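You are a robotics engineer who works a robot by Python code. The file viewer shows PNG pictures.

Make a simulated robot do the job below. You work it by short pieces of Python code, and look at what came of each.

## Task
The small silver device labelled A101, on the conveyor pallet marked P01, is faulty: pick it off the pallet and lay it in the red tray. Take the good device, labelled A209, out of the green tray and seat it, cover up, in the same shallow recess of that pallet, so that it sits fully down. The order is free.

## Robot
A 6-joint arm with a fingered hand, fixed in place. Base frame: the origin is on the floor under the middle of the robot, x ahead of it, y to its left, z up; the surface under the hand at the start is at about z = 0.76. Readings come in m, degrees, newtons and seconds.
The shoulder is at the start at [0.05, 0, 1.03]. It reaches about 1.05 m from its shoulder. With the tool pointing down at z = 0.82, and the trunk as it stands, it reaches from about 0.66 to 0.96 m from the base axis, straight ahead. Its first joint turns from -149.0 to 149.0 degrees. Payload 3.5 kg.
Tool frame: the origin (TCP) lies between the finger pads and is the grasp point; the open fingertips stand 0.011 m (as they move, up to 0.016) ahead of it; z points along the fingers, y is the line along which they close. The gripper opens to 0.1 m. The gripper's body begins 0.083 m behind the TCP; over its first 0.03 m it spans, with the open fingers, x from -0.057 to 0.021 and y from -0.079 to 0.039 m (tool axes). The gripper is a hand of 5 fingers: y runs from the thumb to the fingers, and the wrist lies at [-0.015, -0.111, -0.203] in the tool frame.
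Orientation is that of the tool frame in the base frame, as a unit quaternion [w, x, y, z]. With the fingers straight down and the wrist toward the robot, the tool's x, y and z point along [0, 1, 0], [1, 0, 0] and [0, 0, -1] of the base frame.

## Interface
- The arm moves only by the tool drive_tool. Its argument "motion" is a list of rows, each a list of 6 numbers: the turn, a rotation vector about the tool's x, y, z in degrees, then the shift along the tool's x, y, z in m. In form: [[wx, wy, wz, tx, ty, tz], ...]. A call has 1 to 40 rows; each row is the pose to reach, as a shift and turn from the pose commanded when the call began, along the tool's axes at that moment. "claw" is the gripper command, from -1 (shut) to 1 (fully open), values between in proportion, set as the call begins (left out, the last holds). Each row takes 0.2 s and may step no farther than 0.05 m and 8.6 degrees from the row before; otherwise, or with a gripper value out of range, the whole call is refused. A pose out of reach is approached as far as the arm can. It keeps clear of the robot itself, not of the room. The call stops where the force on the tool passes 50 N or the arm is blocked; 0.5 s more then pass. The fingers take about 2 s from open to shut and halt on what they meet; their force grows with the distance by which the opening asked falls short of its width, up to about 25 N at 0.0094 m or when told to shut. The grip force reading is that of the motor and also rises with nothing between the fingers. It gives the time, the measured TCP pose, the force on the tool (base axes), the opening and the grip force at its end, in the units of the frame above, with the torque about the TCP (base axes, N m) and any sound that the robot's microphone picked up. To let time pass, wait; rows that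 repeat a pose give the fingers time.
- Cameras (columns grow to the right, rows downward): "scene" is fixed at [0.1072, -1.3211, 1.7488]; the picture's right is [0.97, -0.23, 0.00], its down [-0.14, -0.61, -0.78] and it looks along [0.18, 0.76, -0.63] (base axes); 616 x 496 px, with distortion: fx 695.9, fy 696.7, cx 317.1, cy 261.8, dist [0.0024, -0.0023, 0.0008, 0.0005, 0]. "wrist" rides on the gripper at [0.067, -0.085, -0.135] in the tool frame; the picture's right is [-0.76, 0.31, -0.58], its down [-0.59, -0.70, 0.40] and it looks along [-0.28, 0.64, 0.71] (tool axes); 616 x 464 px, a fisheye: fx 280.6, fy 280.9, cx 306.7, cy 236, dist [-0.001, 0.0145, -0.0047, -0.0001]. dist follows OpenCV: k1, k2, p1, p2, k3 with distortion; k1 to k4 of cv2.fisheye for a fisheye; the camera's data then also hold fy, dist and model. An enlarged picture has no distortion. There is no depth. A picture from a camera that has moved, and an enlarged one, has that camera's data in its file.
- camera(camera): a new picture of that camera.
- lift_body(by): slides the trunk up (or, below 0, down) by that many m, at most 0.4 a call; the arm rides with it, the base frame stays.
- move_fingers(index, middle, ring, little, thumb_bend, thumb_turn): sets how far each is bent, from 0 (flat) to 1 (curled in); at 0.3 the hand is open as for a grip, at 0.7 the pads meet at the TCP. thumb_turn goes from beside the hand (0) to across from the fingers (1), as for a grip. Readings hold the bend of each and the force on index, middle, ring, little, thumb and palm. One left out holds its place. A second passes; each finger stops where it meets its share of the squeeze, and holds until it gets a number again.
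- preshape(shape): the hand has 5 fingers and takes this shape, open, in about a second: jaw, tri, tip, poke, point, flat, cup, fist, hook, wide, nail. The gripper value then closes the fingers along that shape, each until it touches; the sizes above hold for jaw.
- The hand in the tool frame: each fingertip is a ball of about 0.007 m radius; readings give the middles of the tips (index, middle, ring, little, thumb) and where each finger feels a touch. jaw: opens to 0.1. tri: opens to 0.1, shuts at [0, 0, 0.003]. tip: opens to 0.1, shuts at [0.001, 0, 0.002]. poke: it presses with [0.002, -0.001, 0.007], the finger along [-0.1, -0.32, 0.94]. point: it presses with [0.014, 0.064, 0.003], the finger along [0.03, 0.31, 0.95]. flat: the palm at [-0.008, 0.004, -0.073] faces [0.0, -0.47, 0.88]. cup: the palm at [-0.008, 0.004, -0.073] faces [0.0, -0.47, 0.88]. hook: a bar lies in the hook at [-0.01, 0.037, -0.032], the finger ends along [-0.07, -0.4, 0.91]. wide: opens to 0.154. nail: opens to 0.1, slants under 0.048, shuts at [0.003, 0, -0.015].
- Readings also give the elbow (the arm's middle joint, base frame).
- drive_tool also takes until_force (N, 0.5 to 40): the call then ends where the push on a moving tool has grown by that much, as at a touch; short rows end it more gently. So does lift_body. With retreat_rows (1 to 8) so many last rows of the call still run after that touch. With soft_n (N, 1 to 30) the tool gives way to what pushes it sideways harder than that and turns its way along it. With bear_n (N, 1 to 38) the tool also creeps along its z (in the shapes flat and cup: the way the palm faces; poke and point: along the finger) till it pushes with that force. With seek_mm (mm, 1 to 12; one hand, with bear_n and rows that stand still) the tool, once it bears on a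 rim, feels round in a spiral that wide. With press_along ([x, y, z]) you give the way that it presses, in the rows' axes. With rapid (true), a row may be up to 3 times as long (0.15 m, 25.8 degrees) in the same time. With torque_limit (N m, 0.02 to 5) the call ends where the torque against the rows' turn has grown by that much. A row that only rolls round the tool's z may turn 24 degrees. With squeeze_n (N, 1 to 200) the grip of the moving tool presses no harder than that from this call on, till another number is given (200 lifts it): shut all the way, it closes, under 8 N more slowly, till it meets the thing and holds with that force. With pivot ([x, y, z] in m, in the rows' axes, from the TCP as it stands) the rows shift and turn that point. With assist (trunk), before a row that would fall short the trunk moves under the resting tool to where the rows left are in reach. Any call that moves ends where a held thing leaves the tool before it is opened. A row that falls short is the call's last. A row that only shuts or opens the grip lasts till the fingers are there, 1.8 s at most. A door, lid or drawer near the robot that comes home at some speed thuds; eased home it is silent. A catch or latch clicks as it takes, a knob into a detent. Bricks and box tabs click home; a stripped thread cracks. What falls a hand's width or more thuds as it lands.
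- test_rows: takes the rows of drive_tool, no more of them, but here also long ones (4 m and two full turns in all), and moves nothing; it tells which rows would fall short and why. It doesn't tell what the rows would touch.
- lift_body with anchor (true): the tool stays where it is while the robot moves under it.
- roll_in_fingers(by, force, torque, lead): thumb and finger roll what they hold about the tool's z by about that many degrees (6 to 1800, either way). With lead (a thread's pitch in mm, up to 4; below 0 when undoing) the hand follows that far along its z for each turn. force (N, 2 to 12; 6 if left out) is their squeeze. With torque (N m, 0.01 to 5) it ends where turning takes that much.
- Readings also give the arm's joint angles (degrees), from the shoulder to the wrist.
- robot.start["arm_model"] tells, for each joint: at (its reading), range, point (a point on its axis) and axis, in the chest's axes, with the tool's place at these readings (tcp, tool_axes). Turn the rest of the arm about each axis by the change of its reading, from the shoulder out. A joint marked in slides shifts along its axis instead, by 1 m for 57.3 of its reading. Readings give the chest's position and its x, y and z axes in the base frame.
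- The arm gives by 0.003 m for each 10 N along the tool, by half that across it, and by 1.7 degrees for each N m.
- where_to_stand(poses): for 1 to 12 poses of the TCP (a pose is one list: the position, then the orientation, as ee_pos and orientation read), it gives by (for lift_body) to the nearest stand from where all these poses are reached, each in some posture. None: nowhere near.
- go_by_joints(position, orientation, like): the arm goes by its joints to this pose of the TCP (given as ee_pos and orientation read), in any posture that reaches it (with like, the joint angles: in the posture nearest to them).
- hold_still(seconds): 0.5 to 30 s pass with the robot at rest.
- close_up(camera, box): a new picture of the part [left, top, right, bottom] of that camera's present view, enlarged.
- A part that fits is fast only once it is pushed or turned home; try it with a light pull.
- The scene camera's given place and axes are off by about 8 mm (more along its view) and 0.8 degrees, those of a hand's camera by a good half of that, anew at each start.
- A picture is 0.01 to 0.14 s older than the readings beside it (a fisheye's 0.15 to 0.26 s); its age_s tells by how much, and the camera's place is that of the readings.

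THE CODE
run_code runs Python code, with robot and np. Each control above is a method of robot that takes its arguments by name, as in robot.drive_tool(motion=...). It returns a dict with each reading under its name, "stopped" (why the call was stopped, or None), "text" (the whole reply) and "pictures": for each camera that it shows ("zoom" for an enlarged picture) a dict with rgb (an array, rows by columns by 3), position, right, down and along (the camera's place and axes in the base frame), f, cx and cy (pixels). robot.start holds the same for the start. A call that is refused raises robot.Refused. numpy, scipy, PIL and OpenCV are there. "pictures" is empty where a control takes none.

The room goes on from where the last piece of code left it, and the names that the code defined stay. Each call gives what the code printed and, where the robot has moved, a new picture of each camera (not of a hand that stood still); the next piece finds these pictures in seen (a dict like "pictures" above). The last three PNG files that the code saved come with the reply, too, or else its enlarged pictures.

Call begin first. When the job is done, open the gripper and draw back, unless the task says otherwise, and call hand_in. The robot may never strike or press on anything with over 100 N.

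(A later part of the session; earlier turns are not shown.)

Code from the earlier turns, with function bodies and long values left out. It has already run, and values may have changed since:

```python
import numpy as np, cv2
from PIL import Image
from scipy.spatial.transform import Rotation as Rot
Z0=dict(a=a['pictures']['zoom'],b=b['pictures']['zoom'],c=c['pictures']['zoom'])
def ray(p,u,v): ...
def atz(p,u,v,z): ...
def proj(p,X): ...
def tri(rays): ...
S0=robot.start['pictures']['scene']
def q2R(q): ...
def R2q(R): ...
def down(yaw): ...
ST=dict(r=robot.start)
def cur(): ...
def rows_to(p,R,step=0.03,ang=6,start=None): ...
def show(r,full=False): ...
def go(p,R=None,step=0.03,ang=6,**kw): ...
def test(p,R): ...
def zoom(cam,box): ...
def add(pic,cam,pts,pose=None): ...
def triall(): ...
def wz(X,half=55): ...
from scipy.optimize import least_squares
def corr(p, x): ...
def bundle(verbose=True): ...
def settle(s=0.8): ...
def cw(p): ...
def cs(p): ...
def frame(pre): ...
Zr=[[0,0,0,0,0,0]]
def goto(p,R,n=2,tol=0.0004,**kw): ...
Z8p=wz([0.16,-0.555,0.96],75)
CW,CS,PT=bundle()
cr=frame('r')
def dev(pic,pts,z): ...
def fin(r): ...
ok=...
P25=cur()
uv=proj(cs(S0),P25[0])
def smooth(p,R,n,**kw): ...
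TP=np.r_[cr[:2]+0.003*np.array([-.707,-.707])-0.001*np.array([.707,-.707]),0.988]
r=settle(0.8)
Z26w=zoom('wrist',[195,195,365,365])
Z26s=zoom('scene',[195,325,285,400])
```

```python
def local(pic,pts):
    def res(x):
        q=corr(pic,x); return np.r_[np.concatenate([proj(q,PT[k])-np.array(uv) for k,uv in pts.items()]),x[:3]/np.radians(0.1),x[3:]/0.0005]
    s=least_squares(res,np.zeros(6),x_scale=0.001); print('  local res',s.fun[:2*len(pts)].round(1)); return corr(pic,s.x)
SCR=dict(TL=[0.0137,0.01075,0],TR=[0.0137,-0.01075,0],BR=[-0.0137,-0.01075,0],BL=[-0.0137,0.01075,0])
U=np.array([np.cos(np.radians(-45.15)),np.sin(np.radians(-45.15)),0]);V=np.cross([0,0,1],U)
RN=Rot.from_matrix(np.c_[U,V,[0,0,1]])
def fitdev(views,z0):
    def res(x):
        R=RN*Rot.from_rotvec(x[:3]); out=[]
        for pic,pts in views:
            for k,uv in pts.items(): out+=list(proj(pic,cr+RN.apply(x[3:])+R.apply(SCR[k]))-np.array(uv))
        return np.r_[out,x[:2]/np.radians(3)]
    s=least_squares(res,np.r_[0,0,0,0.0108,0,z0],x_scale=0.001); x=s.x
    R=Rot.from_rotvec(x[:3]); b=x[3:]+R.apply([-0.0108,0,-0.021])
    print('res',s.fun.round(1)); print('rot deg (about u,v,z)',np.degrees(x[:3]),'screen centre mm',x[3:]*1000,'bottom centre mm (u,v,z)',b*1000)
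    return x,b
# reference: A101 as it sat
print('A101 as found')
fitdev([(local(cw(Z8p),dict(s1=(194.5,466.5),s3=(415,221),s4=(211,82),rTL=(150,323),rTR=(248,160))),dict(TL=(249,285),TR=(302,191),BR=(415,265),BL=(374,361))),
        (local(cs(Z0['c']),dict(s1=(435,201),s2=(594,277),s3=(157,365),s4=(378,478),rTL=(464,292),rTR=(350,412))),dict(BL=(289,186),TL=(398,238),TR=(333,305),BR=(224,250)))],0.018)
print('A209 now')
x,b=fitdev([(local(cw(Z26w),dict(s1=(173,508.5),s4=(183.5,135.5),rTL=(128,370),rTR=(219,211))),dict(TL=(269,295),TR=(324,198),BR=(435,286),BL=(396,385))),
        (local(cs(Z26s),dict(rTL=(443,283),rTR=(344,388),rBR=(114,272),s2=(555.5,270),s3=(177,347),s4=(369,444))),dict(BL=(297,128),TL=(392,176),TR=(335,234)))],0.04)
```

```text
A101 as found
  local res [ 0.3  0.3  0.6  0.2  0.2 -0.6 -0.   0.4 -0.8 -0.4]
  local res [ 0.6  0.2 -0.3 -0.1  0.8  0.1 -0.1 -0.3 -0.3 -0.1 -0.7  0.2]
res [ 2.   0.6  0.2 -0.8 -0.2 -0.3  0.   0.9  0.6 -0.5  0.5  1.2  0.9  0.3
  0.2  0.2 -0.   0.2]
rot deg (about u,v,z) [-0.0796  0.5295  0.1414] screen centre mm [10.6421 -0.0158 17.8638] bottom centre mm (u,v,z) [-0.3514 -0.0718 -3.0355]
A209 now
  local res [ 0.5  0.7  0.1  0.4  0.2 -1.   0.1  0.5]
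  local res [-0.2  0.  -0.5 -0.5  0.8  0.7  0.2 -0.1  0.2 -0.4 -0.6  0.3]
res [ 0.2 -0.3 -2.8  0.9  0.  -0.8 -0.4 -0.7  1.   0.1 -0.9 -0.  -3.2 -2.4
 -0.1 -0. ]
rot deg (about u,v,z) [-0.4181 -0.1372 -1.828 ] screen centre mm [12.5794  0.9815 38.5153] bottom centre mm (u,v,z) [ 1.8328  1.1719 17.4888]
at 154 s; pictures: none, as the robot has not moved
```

```python
def sethold(x,b):
    global DT
    p0,R0=cur()
    DT=(R0.inv().apply(cr+RN.apply(b)-p0), R0.inv()*RN*Rot.from_rotvec(x[:3]))
def where():
    p0,R0=cur(); b=RN.inv().apply(p0+R0.apply(DT[0])-cr); rv=(RN.inv()*R0*DT[1]).as_rotvec(degrees=True)
    print('   device bottom (u,v,z) mm',(b*1000).round(2),'rot',rv.round(2)); return b,rv
def tcp_for(z):
    R=RN*DT[1].inv(); return cr+[0,0,z]-R.apply(DT[0]),R
sethold(x,b); print(DT[0],DT[1].as_rotvec(degrees=True)); where()
p,R=tcp_for(0.005); print(p)
go(p,R,step=0.002,ang=0.4,until_force=3); r=settle(0.8); where(); fin(r)
```

```text
[ 0.0024 -0.0036  0.0148] [179.1005   3.2114   0.0656]
   device bottom (u,v,z) mm [ 1.83  1.17 17.49] rot [-0.42 -0.14 -1.83]
[ 0.1519 -0.5481  0.9737]
t 155.8 stop None pos [0.1528, -0.549, 0.9741] yaw -133.43 z [ 0.0104  0.0045 -0.9999] F [0.3, 0.3, -1.4] T [-0.02, 0.01, -0.01] w 0.0279 ff 9.0 [3.8, 5.4, 0.0, 0.0, 9.1, 0.0] J [69.9, 107.1, 0.0, 1.7, -32.1, -88.8, 58.9] chest [-0.0015, 0.0004, 1.0289]
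t 156.6 stop None pos [0.1528, -0.549, 0.9742] yaw -133.43 z [ 0.0104  0.0045 -0.9999] F [0.0, -0.3, -0.3] T [-0.03, -0.01, 0.0] w 0.0279 ff 8.9 [3.9, 5.3, 0.0, 0.0, 9.0, 0.0] J [69.9, 107.1, 0.0, 1.7, -32.1, -88.8, 58.9] chest [-0.0015, 0.0004, 1.0289]
   device bottom (u,v,z) mm [ 1.4  -0.07  5.5 ] rot [-0.27 -0.21 -0.34]
   w 0.0279 ff 8.9 [3.9, 5.3, 0.0, 0.0, 9.0, 0.0] bend [0.59, 0.6, 1.0, 1.0, 0.56, 1.0] tips [[0.0087, 0.0204, 0.0038], [-0.0085, 0.0187, 0.0043], [0.0008, -0.0271, 0.0029]] touch [[0.0087, 0.0147, 0.0038], [-0.0094, 0.0152, 0.0045], None, None, [0.0003, -0.0206, 0.0032]] meanF [0.09, 0.06, -0.57]
at 157 s; pictures: scene, wrist
```

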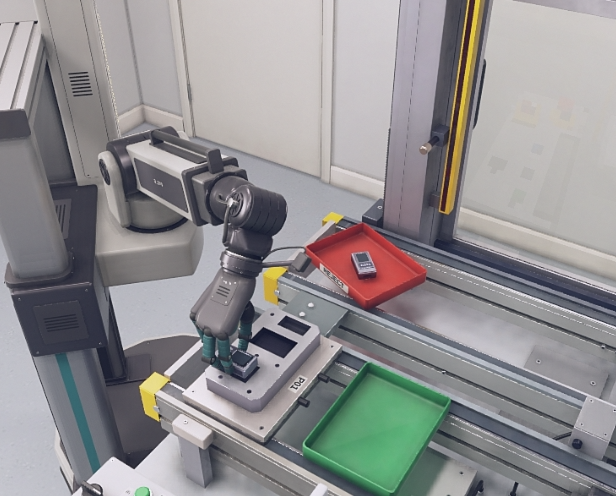

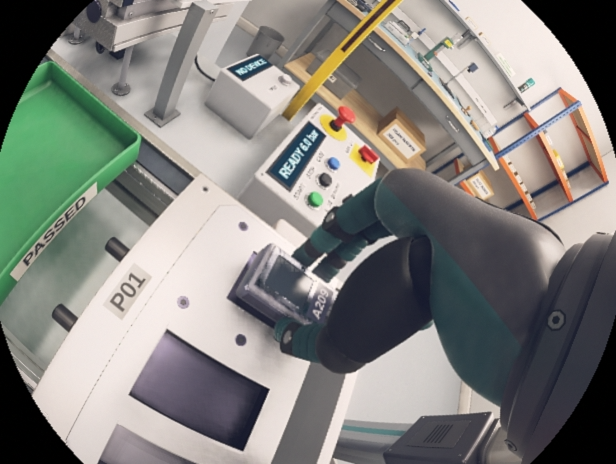

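```python
def nudge(du,dv,dz,n=2,**kw):
    p0,R0=cur(); d=R0.inv().apply(RN.apply([du,dv,dz]))
    r=robot.drive_tool(motion=[[0,0,0]+[float(v) for v in d*i/n] for i in range(1,n+1)],**kw); show(r)
    st=r['stopped']; r=robot.hold_still(seconds=0.7); ST['r']=r; print('   meanF',r['mean force'],r['finger forces'],r['grip_width']); return st,where()
b,rv=where()
nudge(-b[0]*0.7,-b[1]*0.7,-0.003,until_force=2.5)
Z27w=zoom('wrist',[195,195,365,365])
Z27s=zoom('scene',[195,325,285,400])
```

```text
device bottom (u,v,z) mm [ 1.4  -0.07  5.5 ] rot [-0.27 -0.21 -0.34]
t 157.3 stop None pos [0.1514, -0.5473, 0.9715] yaw -133.43 z [ 0.0104  0.0045 -0.9999] F [-0.1, -0.4, 0.2] T [0.01, 0.01, 0.01] w 0.0279 ff 8.5 [3.8, 5.2, 0.0, 0.0, 9.1, 0.0] J [70.0, 106.8, 0.0, 1.6, -32.1, -88.5, 58.9] chest [-0.0015, 0.0004, 1.0289]
   meanF [-0.19, -0.04, -0.43] [3.9, 5.2, 0.0, 0.0, 9.1, 0.1] 0.0279
   device bottom (u,v,z) mm [-0.72  0.2   2.9 ] rot [-0.27 -0.21 -0.34]
at 158 s; pictures: scene, wrist, 239_zoom.png, 240_zoom.png
```

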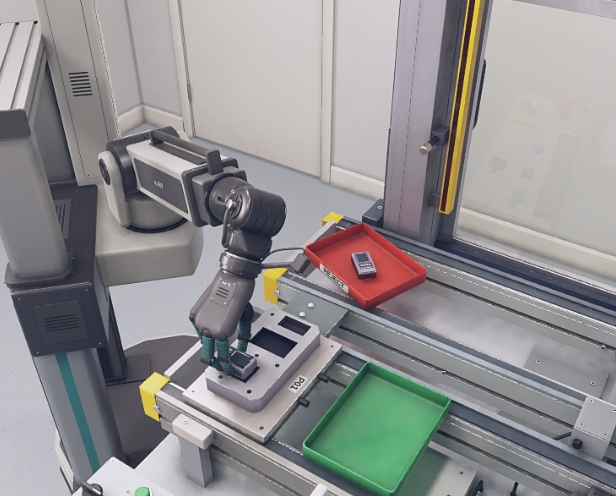

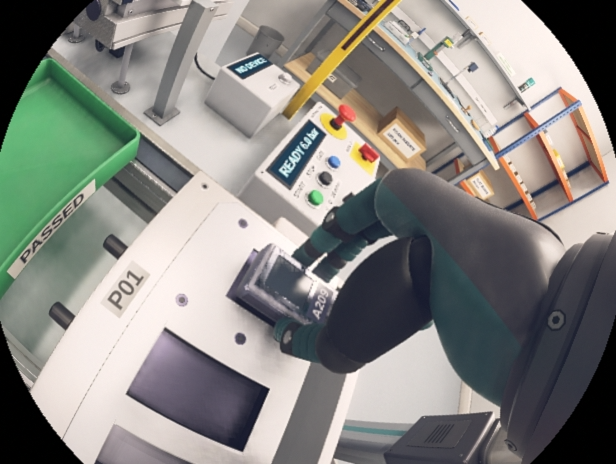

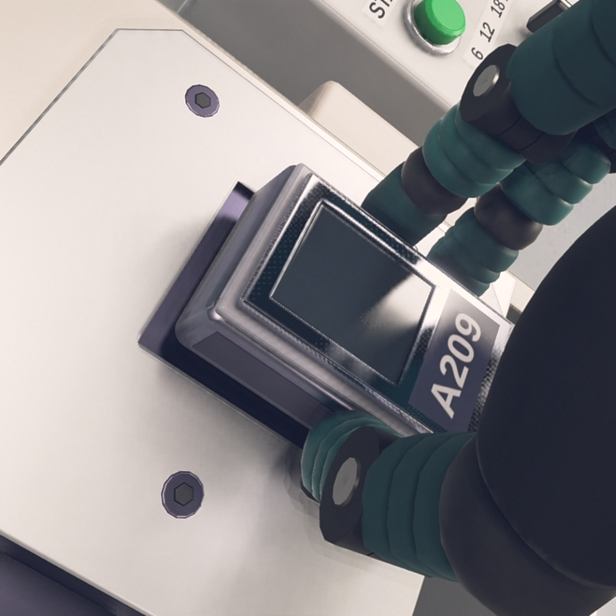

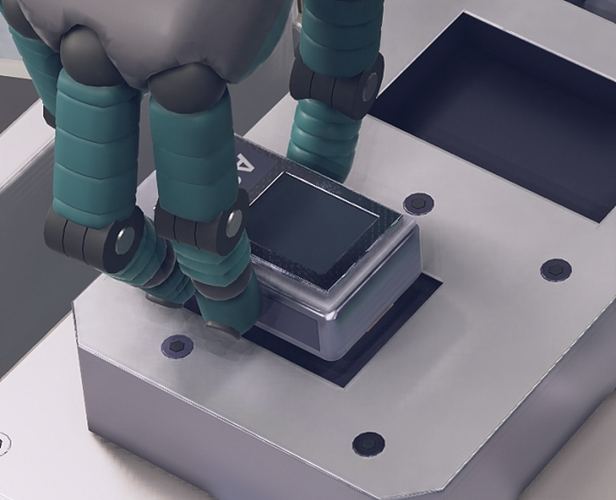

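```python
NS=dict(rTL=(443,283),rTR=(344,388),s1=(418,204),s2=(555.5,270),s3=(177,347),s4=(369,444))
x,b=fitdev([(local(cw(Z27w),dict(s1=(183,494.5),s4=(202,101),rTL=(138,341),rTR=(238,181))),dict(TL=(271,299),TR=(323,200),BR=(435,286),BL=(399,386))),
        (local(cs(Z27s),NS),dict(BL=(283,171),TL=(379,216)))],0.024)
where()
```

```text
local res [-0.5 -0.4  0.3 -0.5 -0.4  1.   0.  -0.1]
  local res [-0.1  0.  -0.4 -0.4  0.4  0.3  0.3 -0.1  0.3 -0.3 -0.5  0.4]
res [ 0.4 -0.6 -1.   0.9  1.2 -0.3 -0.9 -0.   0.2  0.4 -0.5 -0.7 -0.1 -0.2]
rot deg (about u,v,z) [-0.417  -0.6546  0.754 ] screen centre mm [ 8.9716 -0.195  23.8784] bottom centre mm (u,v,z) [-1.5858 -0.4888  2.7574]
   device bottom (u,v,z) mm [-0.72  0.2   2.9 ] rot [-0.27 -0.21 -0.34]
at 158 s; pictures: none, as the robot has not moved
```

```python
x2=x.copy(); x2[:3]=np.radians([-0.35,-0.4,0.3]); b2=np.array([-0.0011,-0.0002,0.0028]); sethold(x2,b2)
st,(b,rv)=nudge(0.0006,0.0,-0.001,until_force=2.5)
```

```text
t 158.8 stop None pos [0.1512, -0.5484, 0.9707] yaw -133.43 z [ 0.0104  0.0045 -0.9999] F [-0.3, -0.8, -0.2] T [0.03, 0.01, -0.03] w 0.0281 ff 8.9 [4.1, 5.0, 0.0, 0.0, 9.0, 0.0] J [70.0, 106.7, 0.0, 1.6, -32.1, -88.4, 59.0] chest [-0.0015, 0.0004, 1.0289]
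   meanF [-0.25, -0.14, -0.22] [4.1, 5.1, 0.0, 0.1, 8.9, 0.0] 0.0281
   device bottom (u,v,z) mm [-0.46 -1.12  1.8 ] rot [-0.35 -0.4   0.3 ]
at 159 s; pictures: scene, wrist
```

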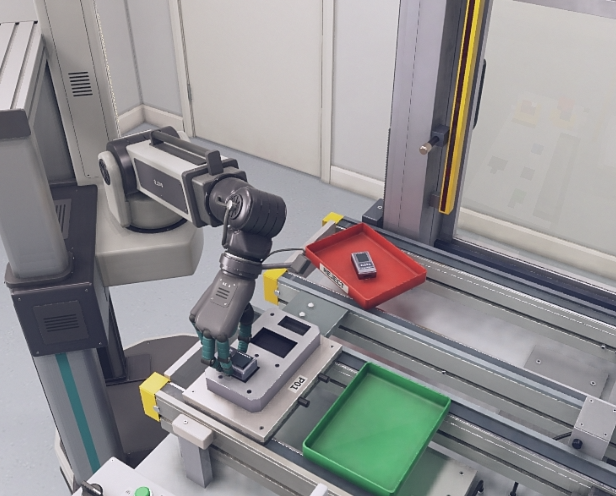

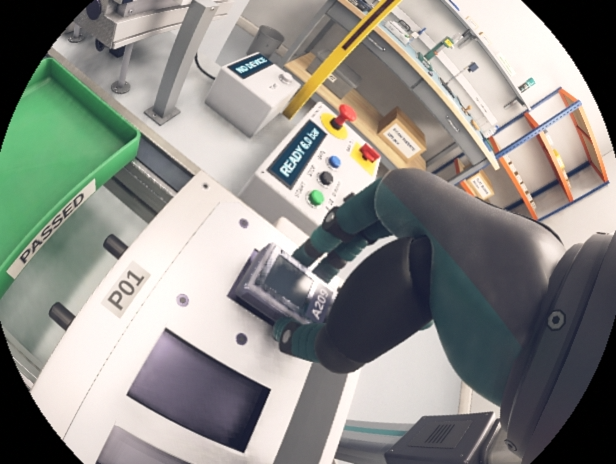

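```python
st,(b,rv)=nudge(0.0002,0.0007,-0.001,until_force=2.0)
for i in range(5):
    if st or abs(b[0])>0.0014 or abs(b[1])>0.0014: break
    st,(b,rv)=nudge(-0.4*b[0],-0.4*b[1],-0.0012,until_force=2.0)
    if ST['r']['mean force'][2]>0.8: break
Z28w=zoom('wrist',[195,195,365,365])
Z28s=zoom('scene',[195,325,285,400])
```

```text
t 160.2 stop None pos [0.1519, -0.5486, 0.9697] yaw -133.43 z [ 0.0104  0.0045 -0.9999] F [-0.2, 0.2, -0.1] T [-0.03, -0.01, -0.01] w 0.0281 ff 9.5 [4.1, 5.0, 0.0, 0.0, 9.0, 0.1] J [69.9, 106.6, 0.0, 1.6, -32.1, -88.3, 59.1] chest [-0.0015, 0.0004, 1.0289]
   meanF [0.45, -0.14, -0.51] [4.0, 4.9, 0.0, 0.0, 8.9, 0.1] 0.0281
   device bottom (u,v,z) mm [-0.11 -2.04  0.1 ] rot [-0.35 -0.4   0.3 ]
at 161 s; pictures: scene, wrist, 247_zoom.png, 248_zoom.png
```

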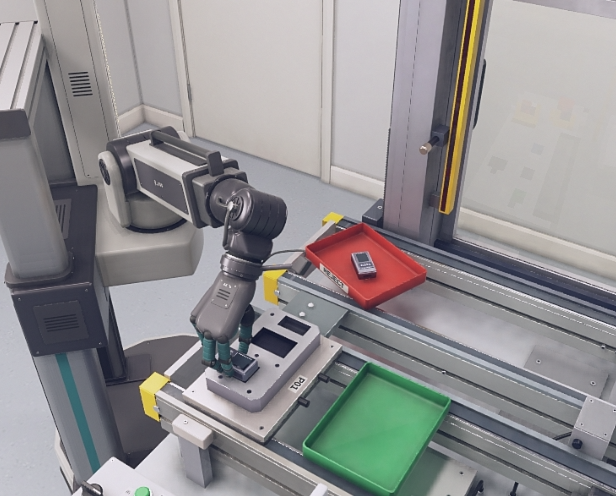

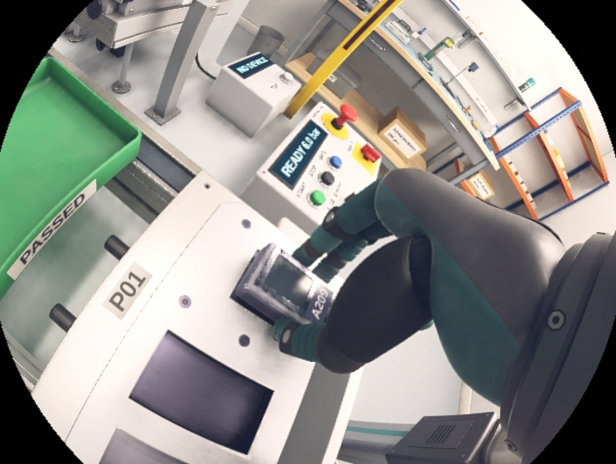

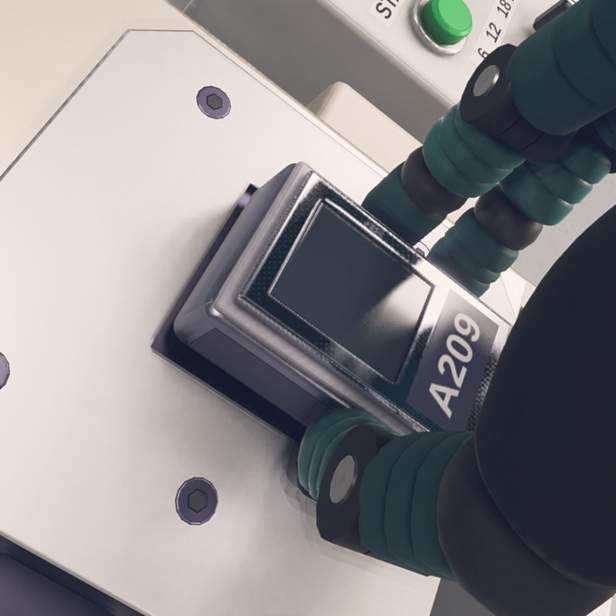

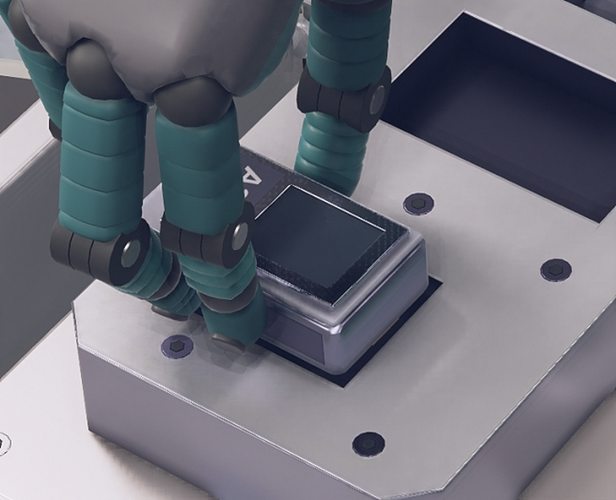

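```python
x,b=fitdev([(local(cw(Z28w),dict(s1=(197,500.5),s4=(213.5,102),rTL=(151,346),rTR=(249,183))),dict(TL=(269,295),TR=(324,198),BR=(435,285),BL=(397,384))),
        (local(cs(Z28s),NS),dict(BL=(291,184),TL=(387,232)))],0.021)
where()
```

```text
local res [ 0.   0.  -0.  -0.3 -0.4  0.5  0.9 -0. ]
  local res [-0.1  0.  -0.4 -0.4  0.4  0.3  0.3 -0.1  0.3 -0.3 -0.5  0.4]
res [ 0.2 -0.7 -1.7  0.3  1.5 -0.1 -1.2  0.3  0.3  0.3 -1.7 -1.1 -0.3  0. ]
rot deg (about u,v,z) [-1.0184  0.0726 -0.4687] screen centre mm [11.1936 -0.8561 21.2405] bottom centre mm (u,v,z) [ 0.3659 -1.1407  0.2567]
   device bottom (u,v,z) mm [-0.11 -2.04  0.1 ] rot [-0.35 -0.4   0.3 ]
at 161 s; pictures: none, as the robot has not moved
```

```python
x2=x.copy(); x2[:3]=np.radians([-0.6,-0.1,-0.2]); sethold(x2,np.array([0.0002,-0.0013,0.0002]))
st,(b,rv)=nudge(0.0,0.0011,0.0,until_force=2.0)
for i in range(5):
    if st or abs(b[0])>0.0013 or abs(b[1])>0.0012: break
    st,(b,rv)=nudge(-0.3*b[0],-0.3*b[1],-0.0012,until_force=2.0)
    if ST['r']['mean force'][2]>0.8: break
Z29w=zoom('wrist',[195,195,365,365])
Z29s=zoom('scene',[195,325,285,400])
```

```text
t 161.5 stop None pos [0.1522, -0.5481, 0.9701] yaw -133.43 z [ 0.0104  0.0045 -0.9999] F [0.0, -0.3, 0.1] T [0.04, -0.01, 0.0] w 0.0268 ff 8.9 [4.0, 4.7, 0.1, 0.1, 8.7, 0.0] J [69.8, 106.6, 0.0, 1.6, -32.1, -88.4, 59.2] chest [-0.0015, 0.0005, 1.0289]
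   meanF [0.16, 0.1, -0.25] [4.0, 4.7, 0.1, 0.1, 8.7, 0.0] 0.0268
   device bottom (u,v,z) mm [0.41 0.33 1.4 ] rot [-0.6 -0.1 -0.2]
t 162.8 stop None pos [0.1515, -0.5487, 0.9673] yaw -133.43 z [ 0.0104  0.0045 -0.9999] F [-0.2, -0.4, 0.1] T [-0.02, -0.03, 0.02] w 0.0268 ff 9.0 [4.2, 4.6, 0.1, 0.0, 8.8, 0.0] J [69.9, 106.4, 0.0, 1.6, -32.1, -88.2, 59.3] chest [-0.0015, 0.0004, 1.0289]
   meanF [-0.12, -0.07, -0.51] [4.1, 4.6, 0.0, 0.1, 8.8, 0.0] 0.0268
   device bottom (u,v,z) mm [-0.65 -0.17 -0.2 ] rot [-0.6 -0.1 -0.2]
t 164.4 stop None pos [0.1529, -0.5486, 0.9659] yaw -133.43 z [ 0.0104  0.0045 -0.9999] F [0.7, 0.1, 0.7] T [-0.01, 0.03, -0.02] w 0.0269 ff 9.0 [4.5, 4.3, 0.0, 0.0, 8.8, 0.0] J [69.8, 106.2, 0.0, 1.6, -32.2, -88.0, 59.4] chest [-0.0015, 0.0005, 1.029]
   meanF [-0.09, -0.12, 1.04] [4.6, 4.2, 0.0, 0.1, 8.8, 0.1] 0.0269
   device bottom (u,v,z) mm [ 1.11  0.61 -2.9 ] rot [-0.6 -0.1 -0.2]
at 165 s; pictures: scene, wrist, 256_zoom.png, 257_zoom.png
```

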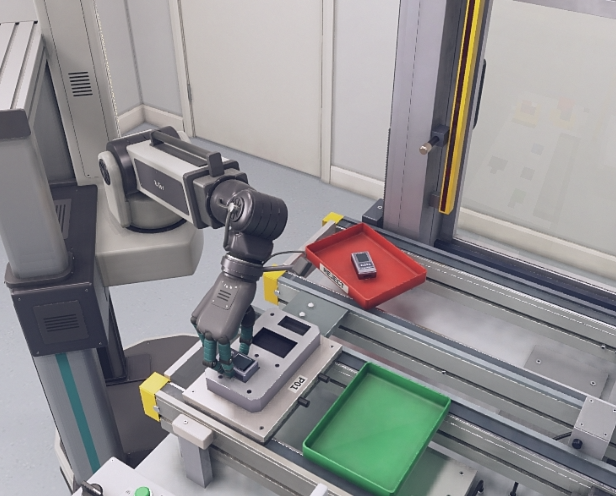

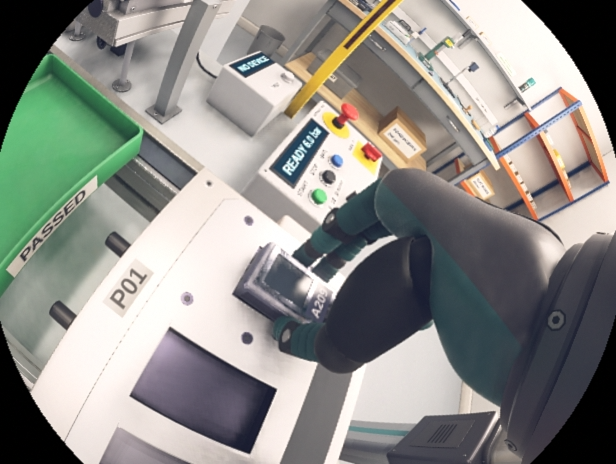

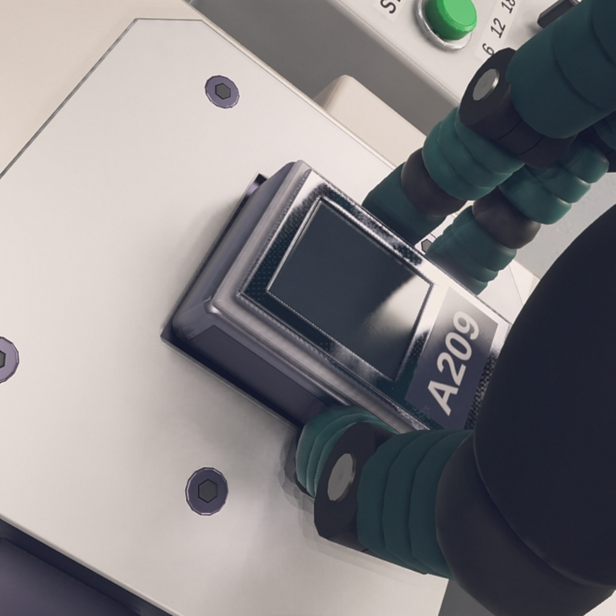

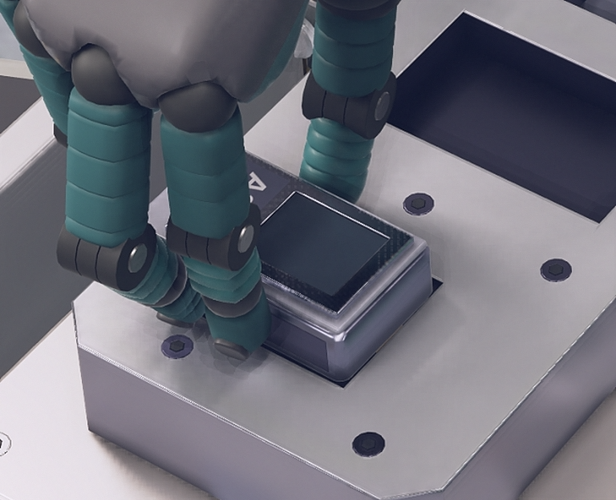

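```python
x,b=fitdev([(local(cw(Z29w),dict(s1=(207.5,491),s4=(222,92),rTL=(161,336),rTR=(259,173))),dict(TL=(267,291),TR=(322,196),BR=(434,283),BL=(395,382))),
        (local(cs(Z29s),NS),dict(BL=(295,191),TL=(390,238)))],0.018)
if b[2]<-0.002:
    r=show(robot.drive_tool(motion=Zr*3,claw=0.1)); fin(r)
    r=show(robot.drive_tool(motion=[[0,0,0,0,0,-z] for z in (0.003,0.008,0.015,0.025,0.04,0.055,0.07)]))
    go([0.17,-0.555,1.045],down(-130),step=0.01); settle()
    Z30w=wz([0.158,-0.55,0.96],65)
    Z30s=zoom('scene',[200,330,280,394])
```

```text
local res [-0.1 -0.2  0.2 -0.5 -0.7 -0.  -0.   0.1]
  local res [-0.1  0.  -0.4 -0.4  0.4  0.3  0.3 -0.1  0.3 -0.3 -0.5  0.4]
res [ 0.9  0.2 -1.   0.1  0.9  0.1 -0.8 -0.4  0.8  0.2 -0.6 -0.2 -0.2 -0. ]
rot deg (about u,v,z) [-0.6376 -0.038  -0.6233] screen centre mm [11.5004  0.0968 18.264 ] bottom centre mm (u,v,z) [ 0.7137 -0.0195 -2.7425]
t 167.1 stop None pos [0.1529, -0.5486, 0.9656] yaw -133.43 z [ 0.0104  0.0045 -0.9999] F [-1.0, -0.2, 0.4] T [-0.01, 0.02, 0.05] w 0.0567 ff 0.1 [0.0, 0.0, 0.1, 0.0, 0.0, 0.1] J [69.8, 106.2, 0.0, 1.6, -32.1, -88.0, 59.4] chest [-0.0015, 0.0005, 1.0289]
   w 0.0567 ff 0.1 [0.0, 0.0, 0.1, 0.0, 0.0, 0.1] bend [0.48, 0.48, 0.94, 0.96, 0.48, 1.0] tips [[0.0092, 0.0342, 0.0041], [-0.0077, 0.0338, 0.0046], [-0.0002, -0.0346, 0.0038]] touch None meanF [0.12, -0.15, 0.44]
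t 168.9 stop None pos [0.1509, -0.5467, 1.0352] yaw -133.43 z [ 0.0104  0.0045 -0.9999] F [-0.5, 0.0, -0.1] T [0.02, 0.0, 0.03] w 0.0567 ff 0.0 [0.1, 0.1, 0.0, 0.0, 0.0, 0.0] J [69.8, 113.5, 0.0, 2.8, -32.2, -94.2, 55.6] chest [-0.0015, 0.0005, 1.0289]
t 169.9 stop None pos [0.1714, -0.5558, 1.047] yaw -129.77 z [ 0.0007  0.0019 -1.    ] F [-0.2, -0.9, 0.5] T [0.01, 0.0, 0.0] w 0.0567 ff 0.1 [0.0, 0.0, 0.0, 0.1, 0.0, 0.0] J [68.3, 114.1, 0.0, 3.6, -32.1, -93.6, 53.4] chest [-0.0014, 0.0005, 1.0289]
t 170.7 stop None pos [0.1712, -0.5557, 1.047] yaw -129.77 z [ 0. -0. -1.] F [0.5, 0.1, -0.1] T [0.01, -0.02, -0.01] w 0.0567 ff 0.1 [0.0, 0.0, 0.0, 0.0, 0.1, 0.1] J [68.3, 114.1, 0.0, 3.5, -32.0, -93.6, 53.5] chest [-0.0015, 0.0005, 1.0289]
centre 261.62389819711007 318.1983393106814
at 171 s; pictures: scene, wrist, 264_zoom.png, 265_zoom.png
```

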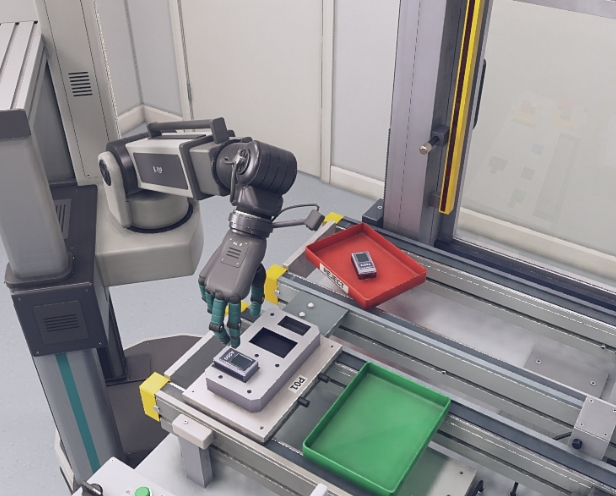

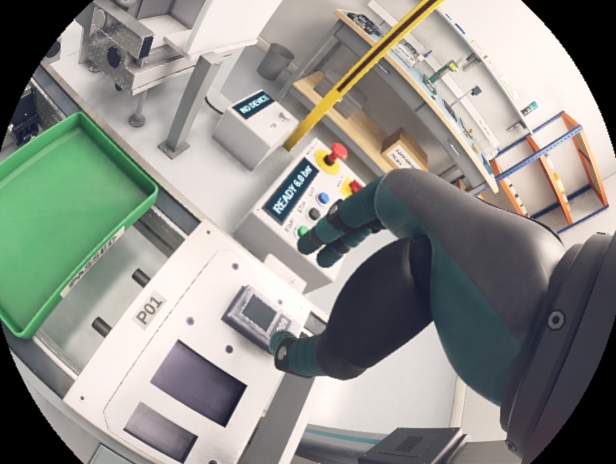

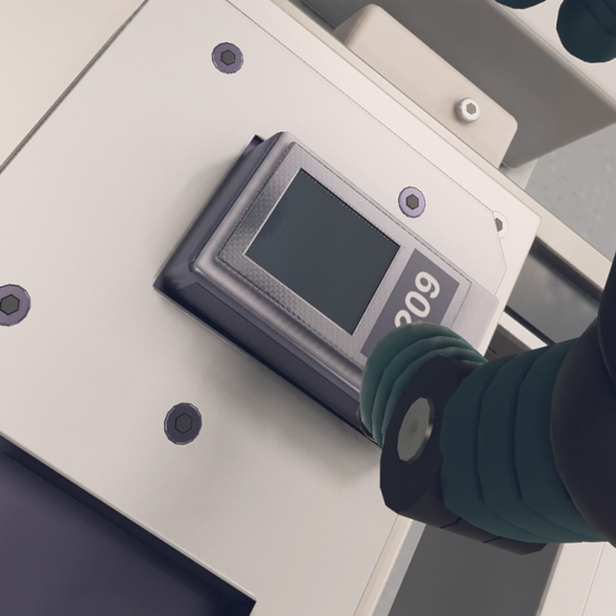

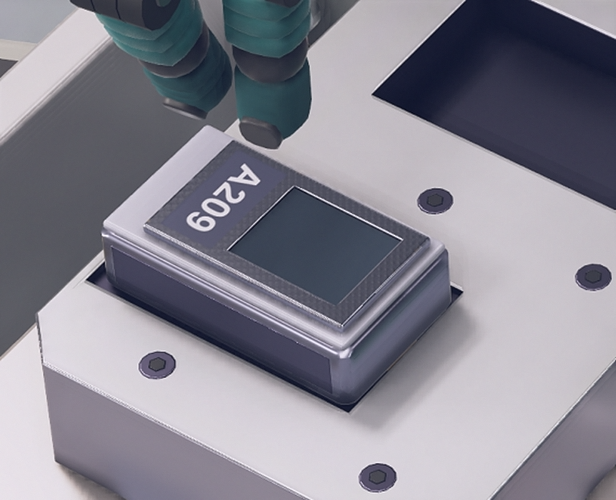

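```python
x,b=fitdev([(local(cw(Z30w),dict(s1=(183,423.5),s3=(412,202),s4=(227.5,58),rTL=(153,286),rTR=(255,134))),dict(TL=(245,254),TR=(301,168),BR=(401,246),BL=(352,335))),
        (local(cs(Z30s),dict(s1=(435,201),s2=(594,277),s3=(157,365),s4=(378,478),rTL=(464,292),rTR=(350,412))),dict(BL=(294,186),TL=(403,239),TR=(335,305),BR=(227,250)))],0.018)
go([0.19,-0.52,1.17],down(-130),step=0.02,claw=1.0,squeeze_n=200)
r=show(robot.preshape(shape='jaw')); settle(1.5)
A=zoom('scene',[200,330,280,394])
B=zoom('scene',[290,200,440,320])
fs=robot.camera(camera='scene')['pictures']['scene']['rgb']
Image.fromarray(np.hstack([S0['rgb'][200:496,130:470],fs[200:496,130:470]])).resize((1360,592)).save('cmp.png')
Image.fromarray(np.hstack([Z0['c']['rgb'],A['rgb']])).save('seat.png')
Image.fromarray(B['rgb']).save('red.png')
```

```text
local res [-0.1  0.4  0.2 -0.2 -0.1 -0.3 -0.5 -0.1  0.2  0.4]
  local res [ 0.6  0.2 -0.3 -0.1  0.8  0.1 -0.1 -0.3 -0.3 -0.1 -0.7  0.2]
res [-0.2  0.   0.3 -1.  -0.   0.1  0.4  0.9  0.1 -0.2 -1.2  0.3  0.9  0.2
  0.6  0.2  0.1 -0.1]
rot deg (about u,v,z) [ 0.2014 -0.2916 -0.7297] screen centre mm [11.4063  0.1066 18.1662] bottom centre mm (u,v,z) [ 0.7146  0.3174 -2.8881]
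t 172.7 stop None pos [0.1917, -0.52, 1.17] yaw -129.77 z [ 0. -0. -1.] F [0.1, 0.2, 1.1] T [0.0, -0.02, -0.02] w 0.0997 ff 0.1 [0.0, 0.0, 0.1, 0.1, 0.1, 0.1] J [64.4, 126.2, 0.0, 5.9, -34.6, -105.5, 49.6] chest [-0.0014, 0.0005, 1.0289]
t 173.6 stop None pos [0.1916, -0.5201, 1.1697] yaw -129.77 z [ 0. -0. -1.] F [-0.1, -0.2, 0.6] T [0.01, 0.02, 0.01] w 0.0998 ff 0.1 [0.0, 0.1, 0.0, 0.1, 0.0, 0.1] J [64.5, 126.1, 0.0, 5.9, -34.6, -105.5, 49.6] chest [-0.0014, 0.0005, 1.0289]
t 175.1 stop None pos [0.1916, -0.5201, 1.1697] yaw -129.77 z [ 0. -0. -1.] F [0.3, -1.2, -0.7] T [0.0, 0.0, -0.01] w 0.0998 ff 0.1 [0.0, 0.1, 0.0, 0.0, 0.0, 0.1] J [64.4, 126.1, 0.0, 5.9, -34.6, -105.5, 49.6] chest [-0.0014, 0.0005, 1.0289]
at 175 s; pictures: scene, wrist, cmp.png, seat.png, red.png
```

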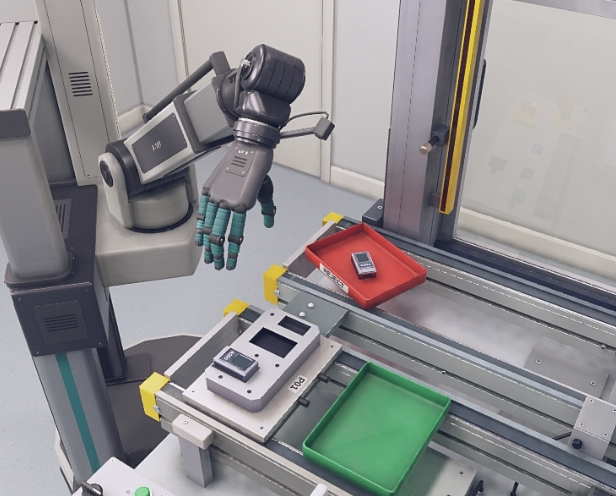

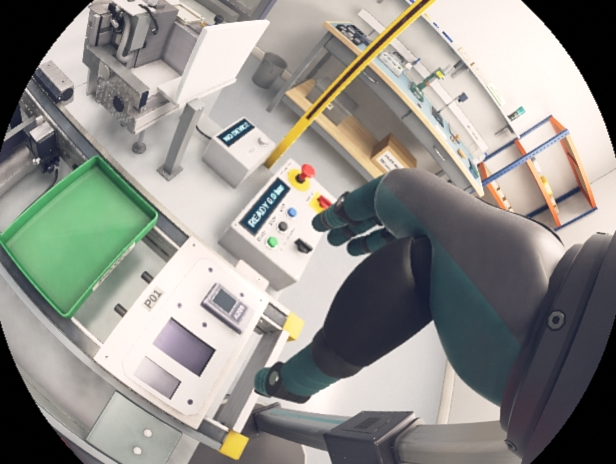

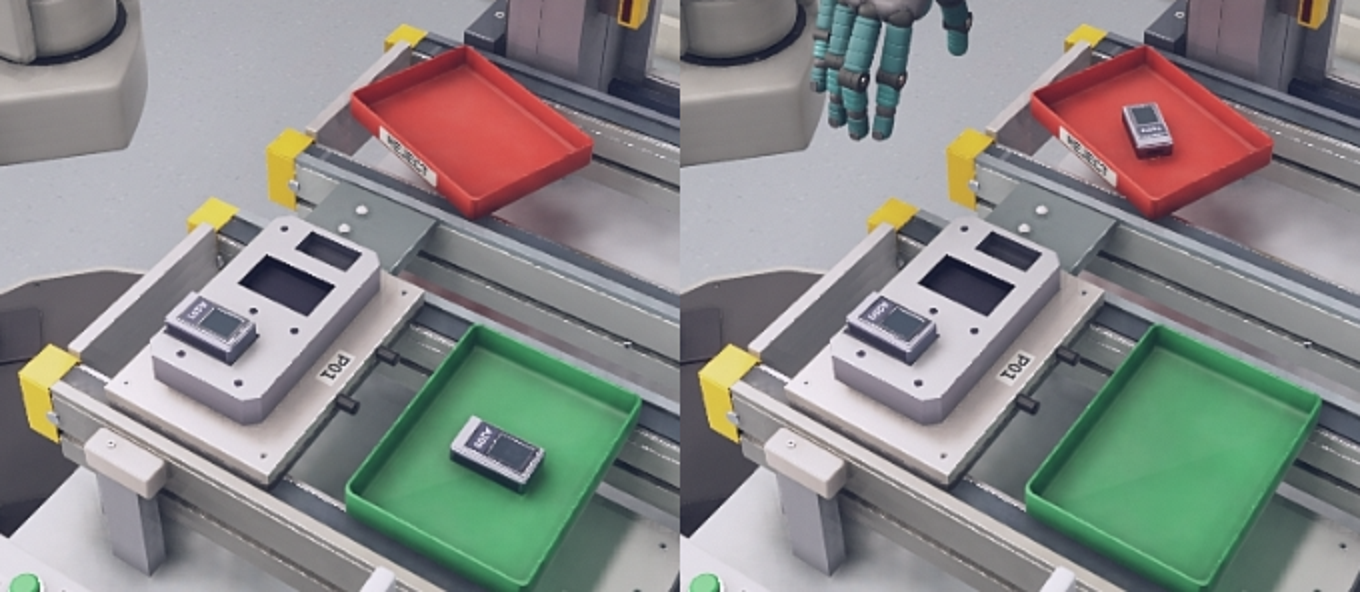

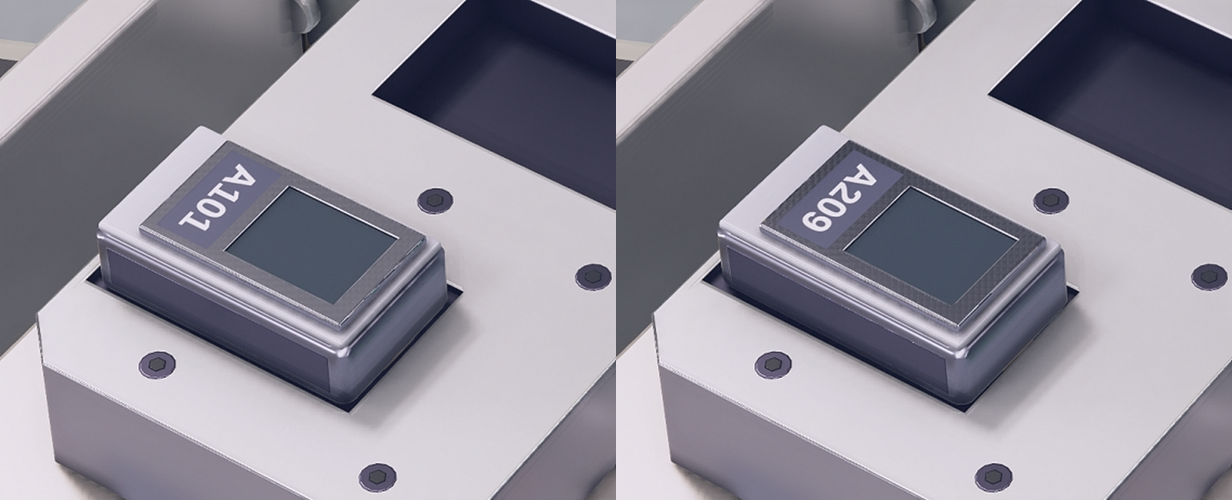

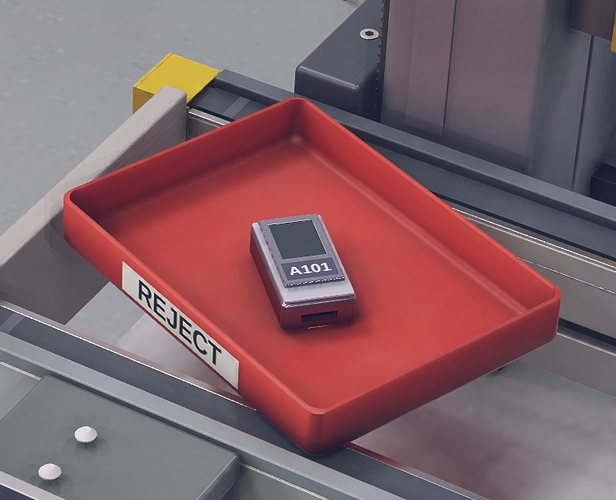

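Request:
hand_in()

```text
Handed in.
```

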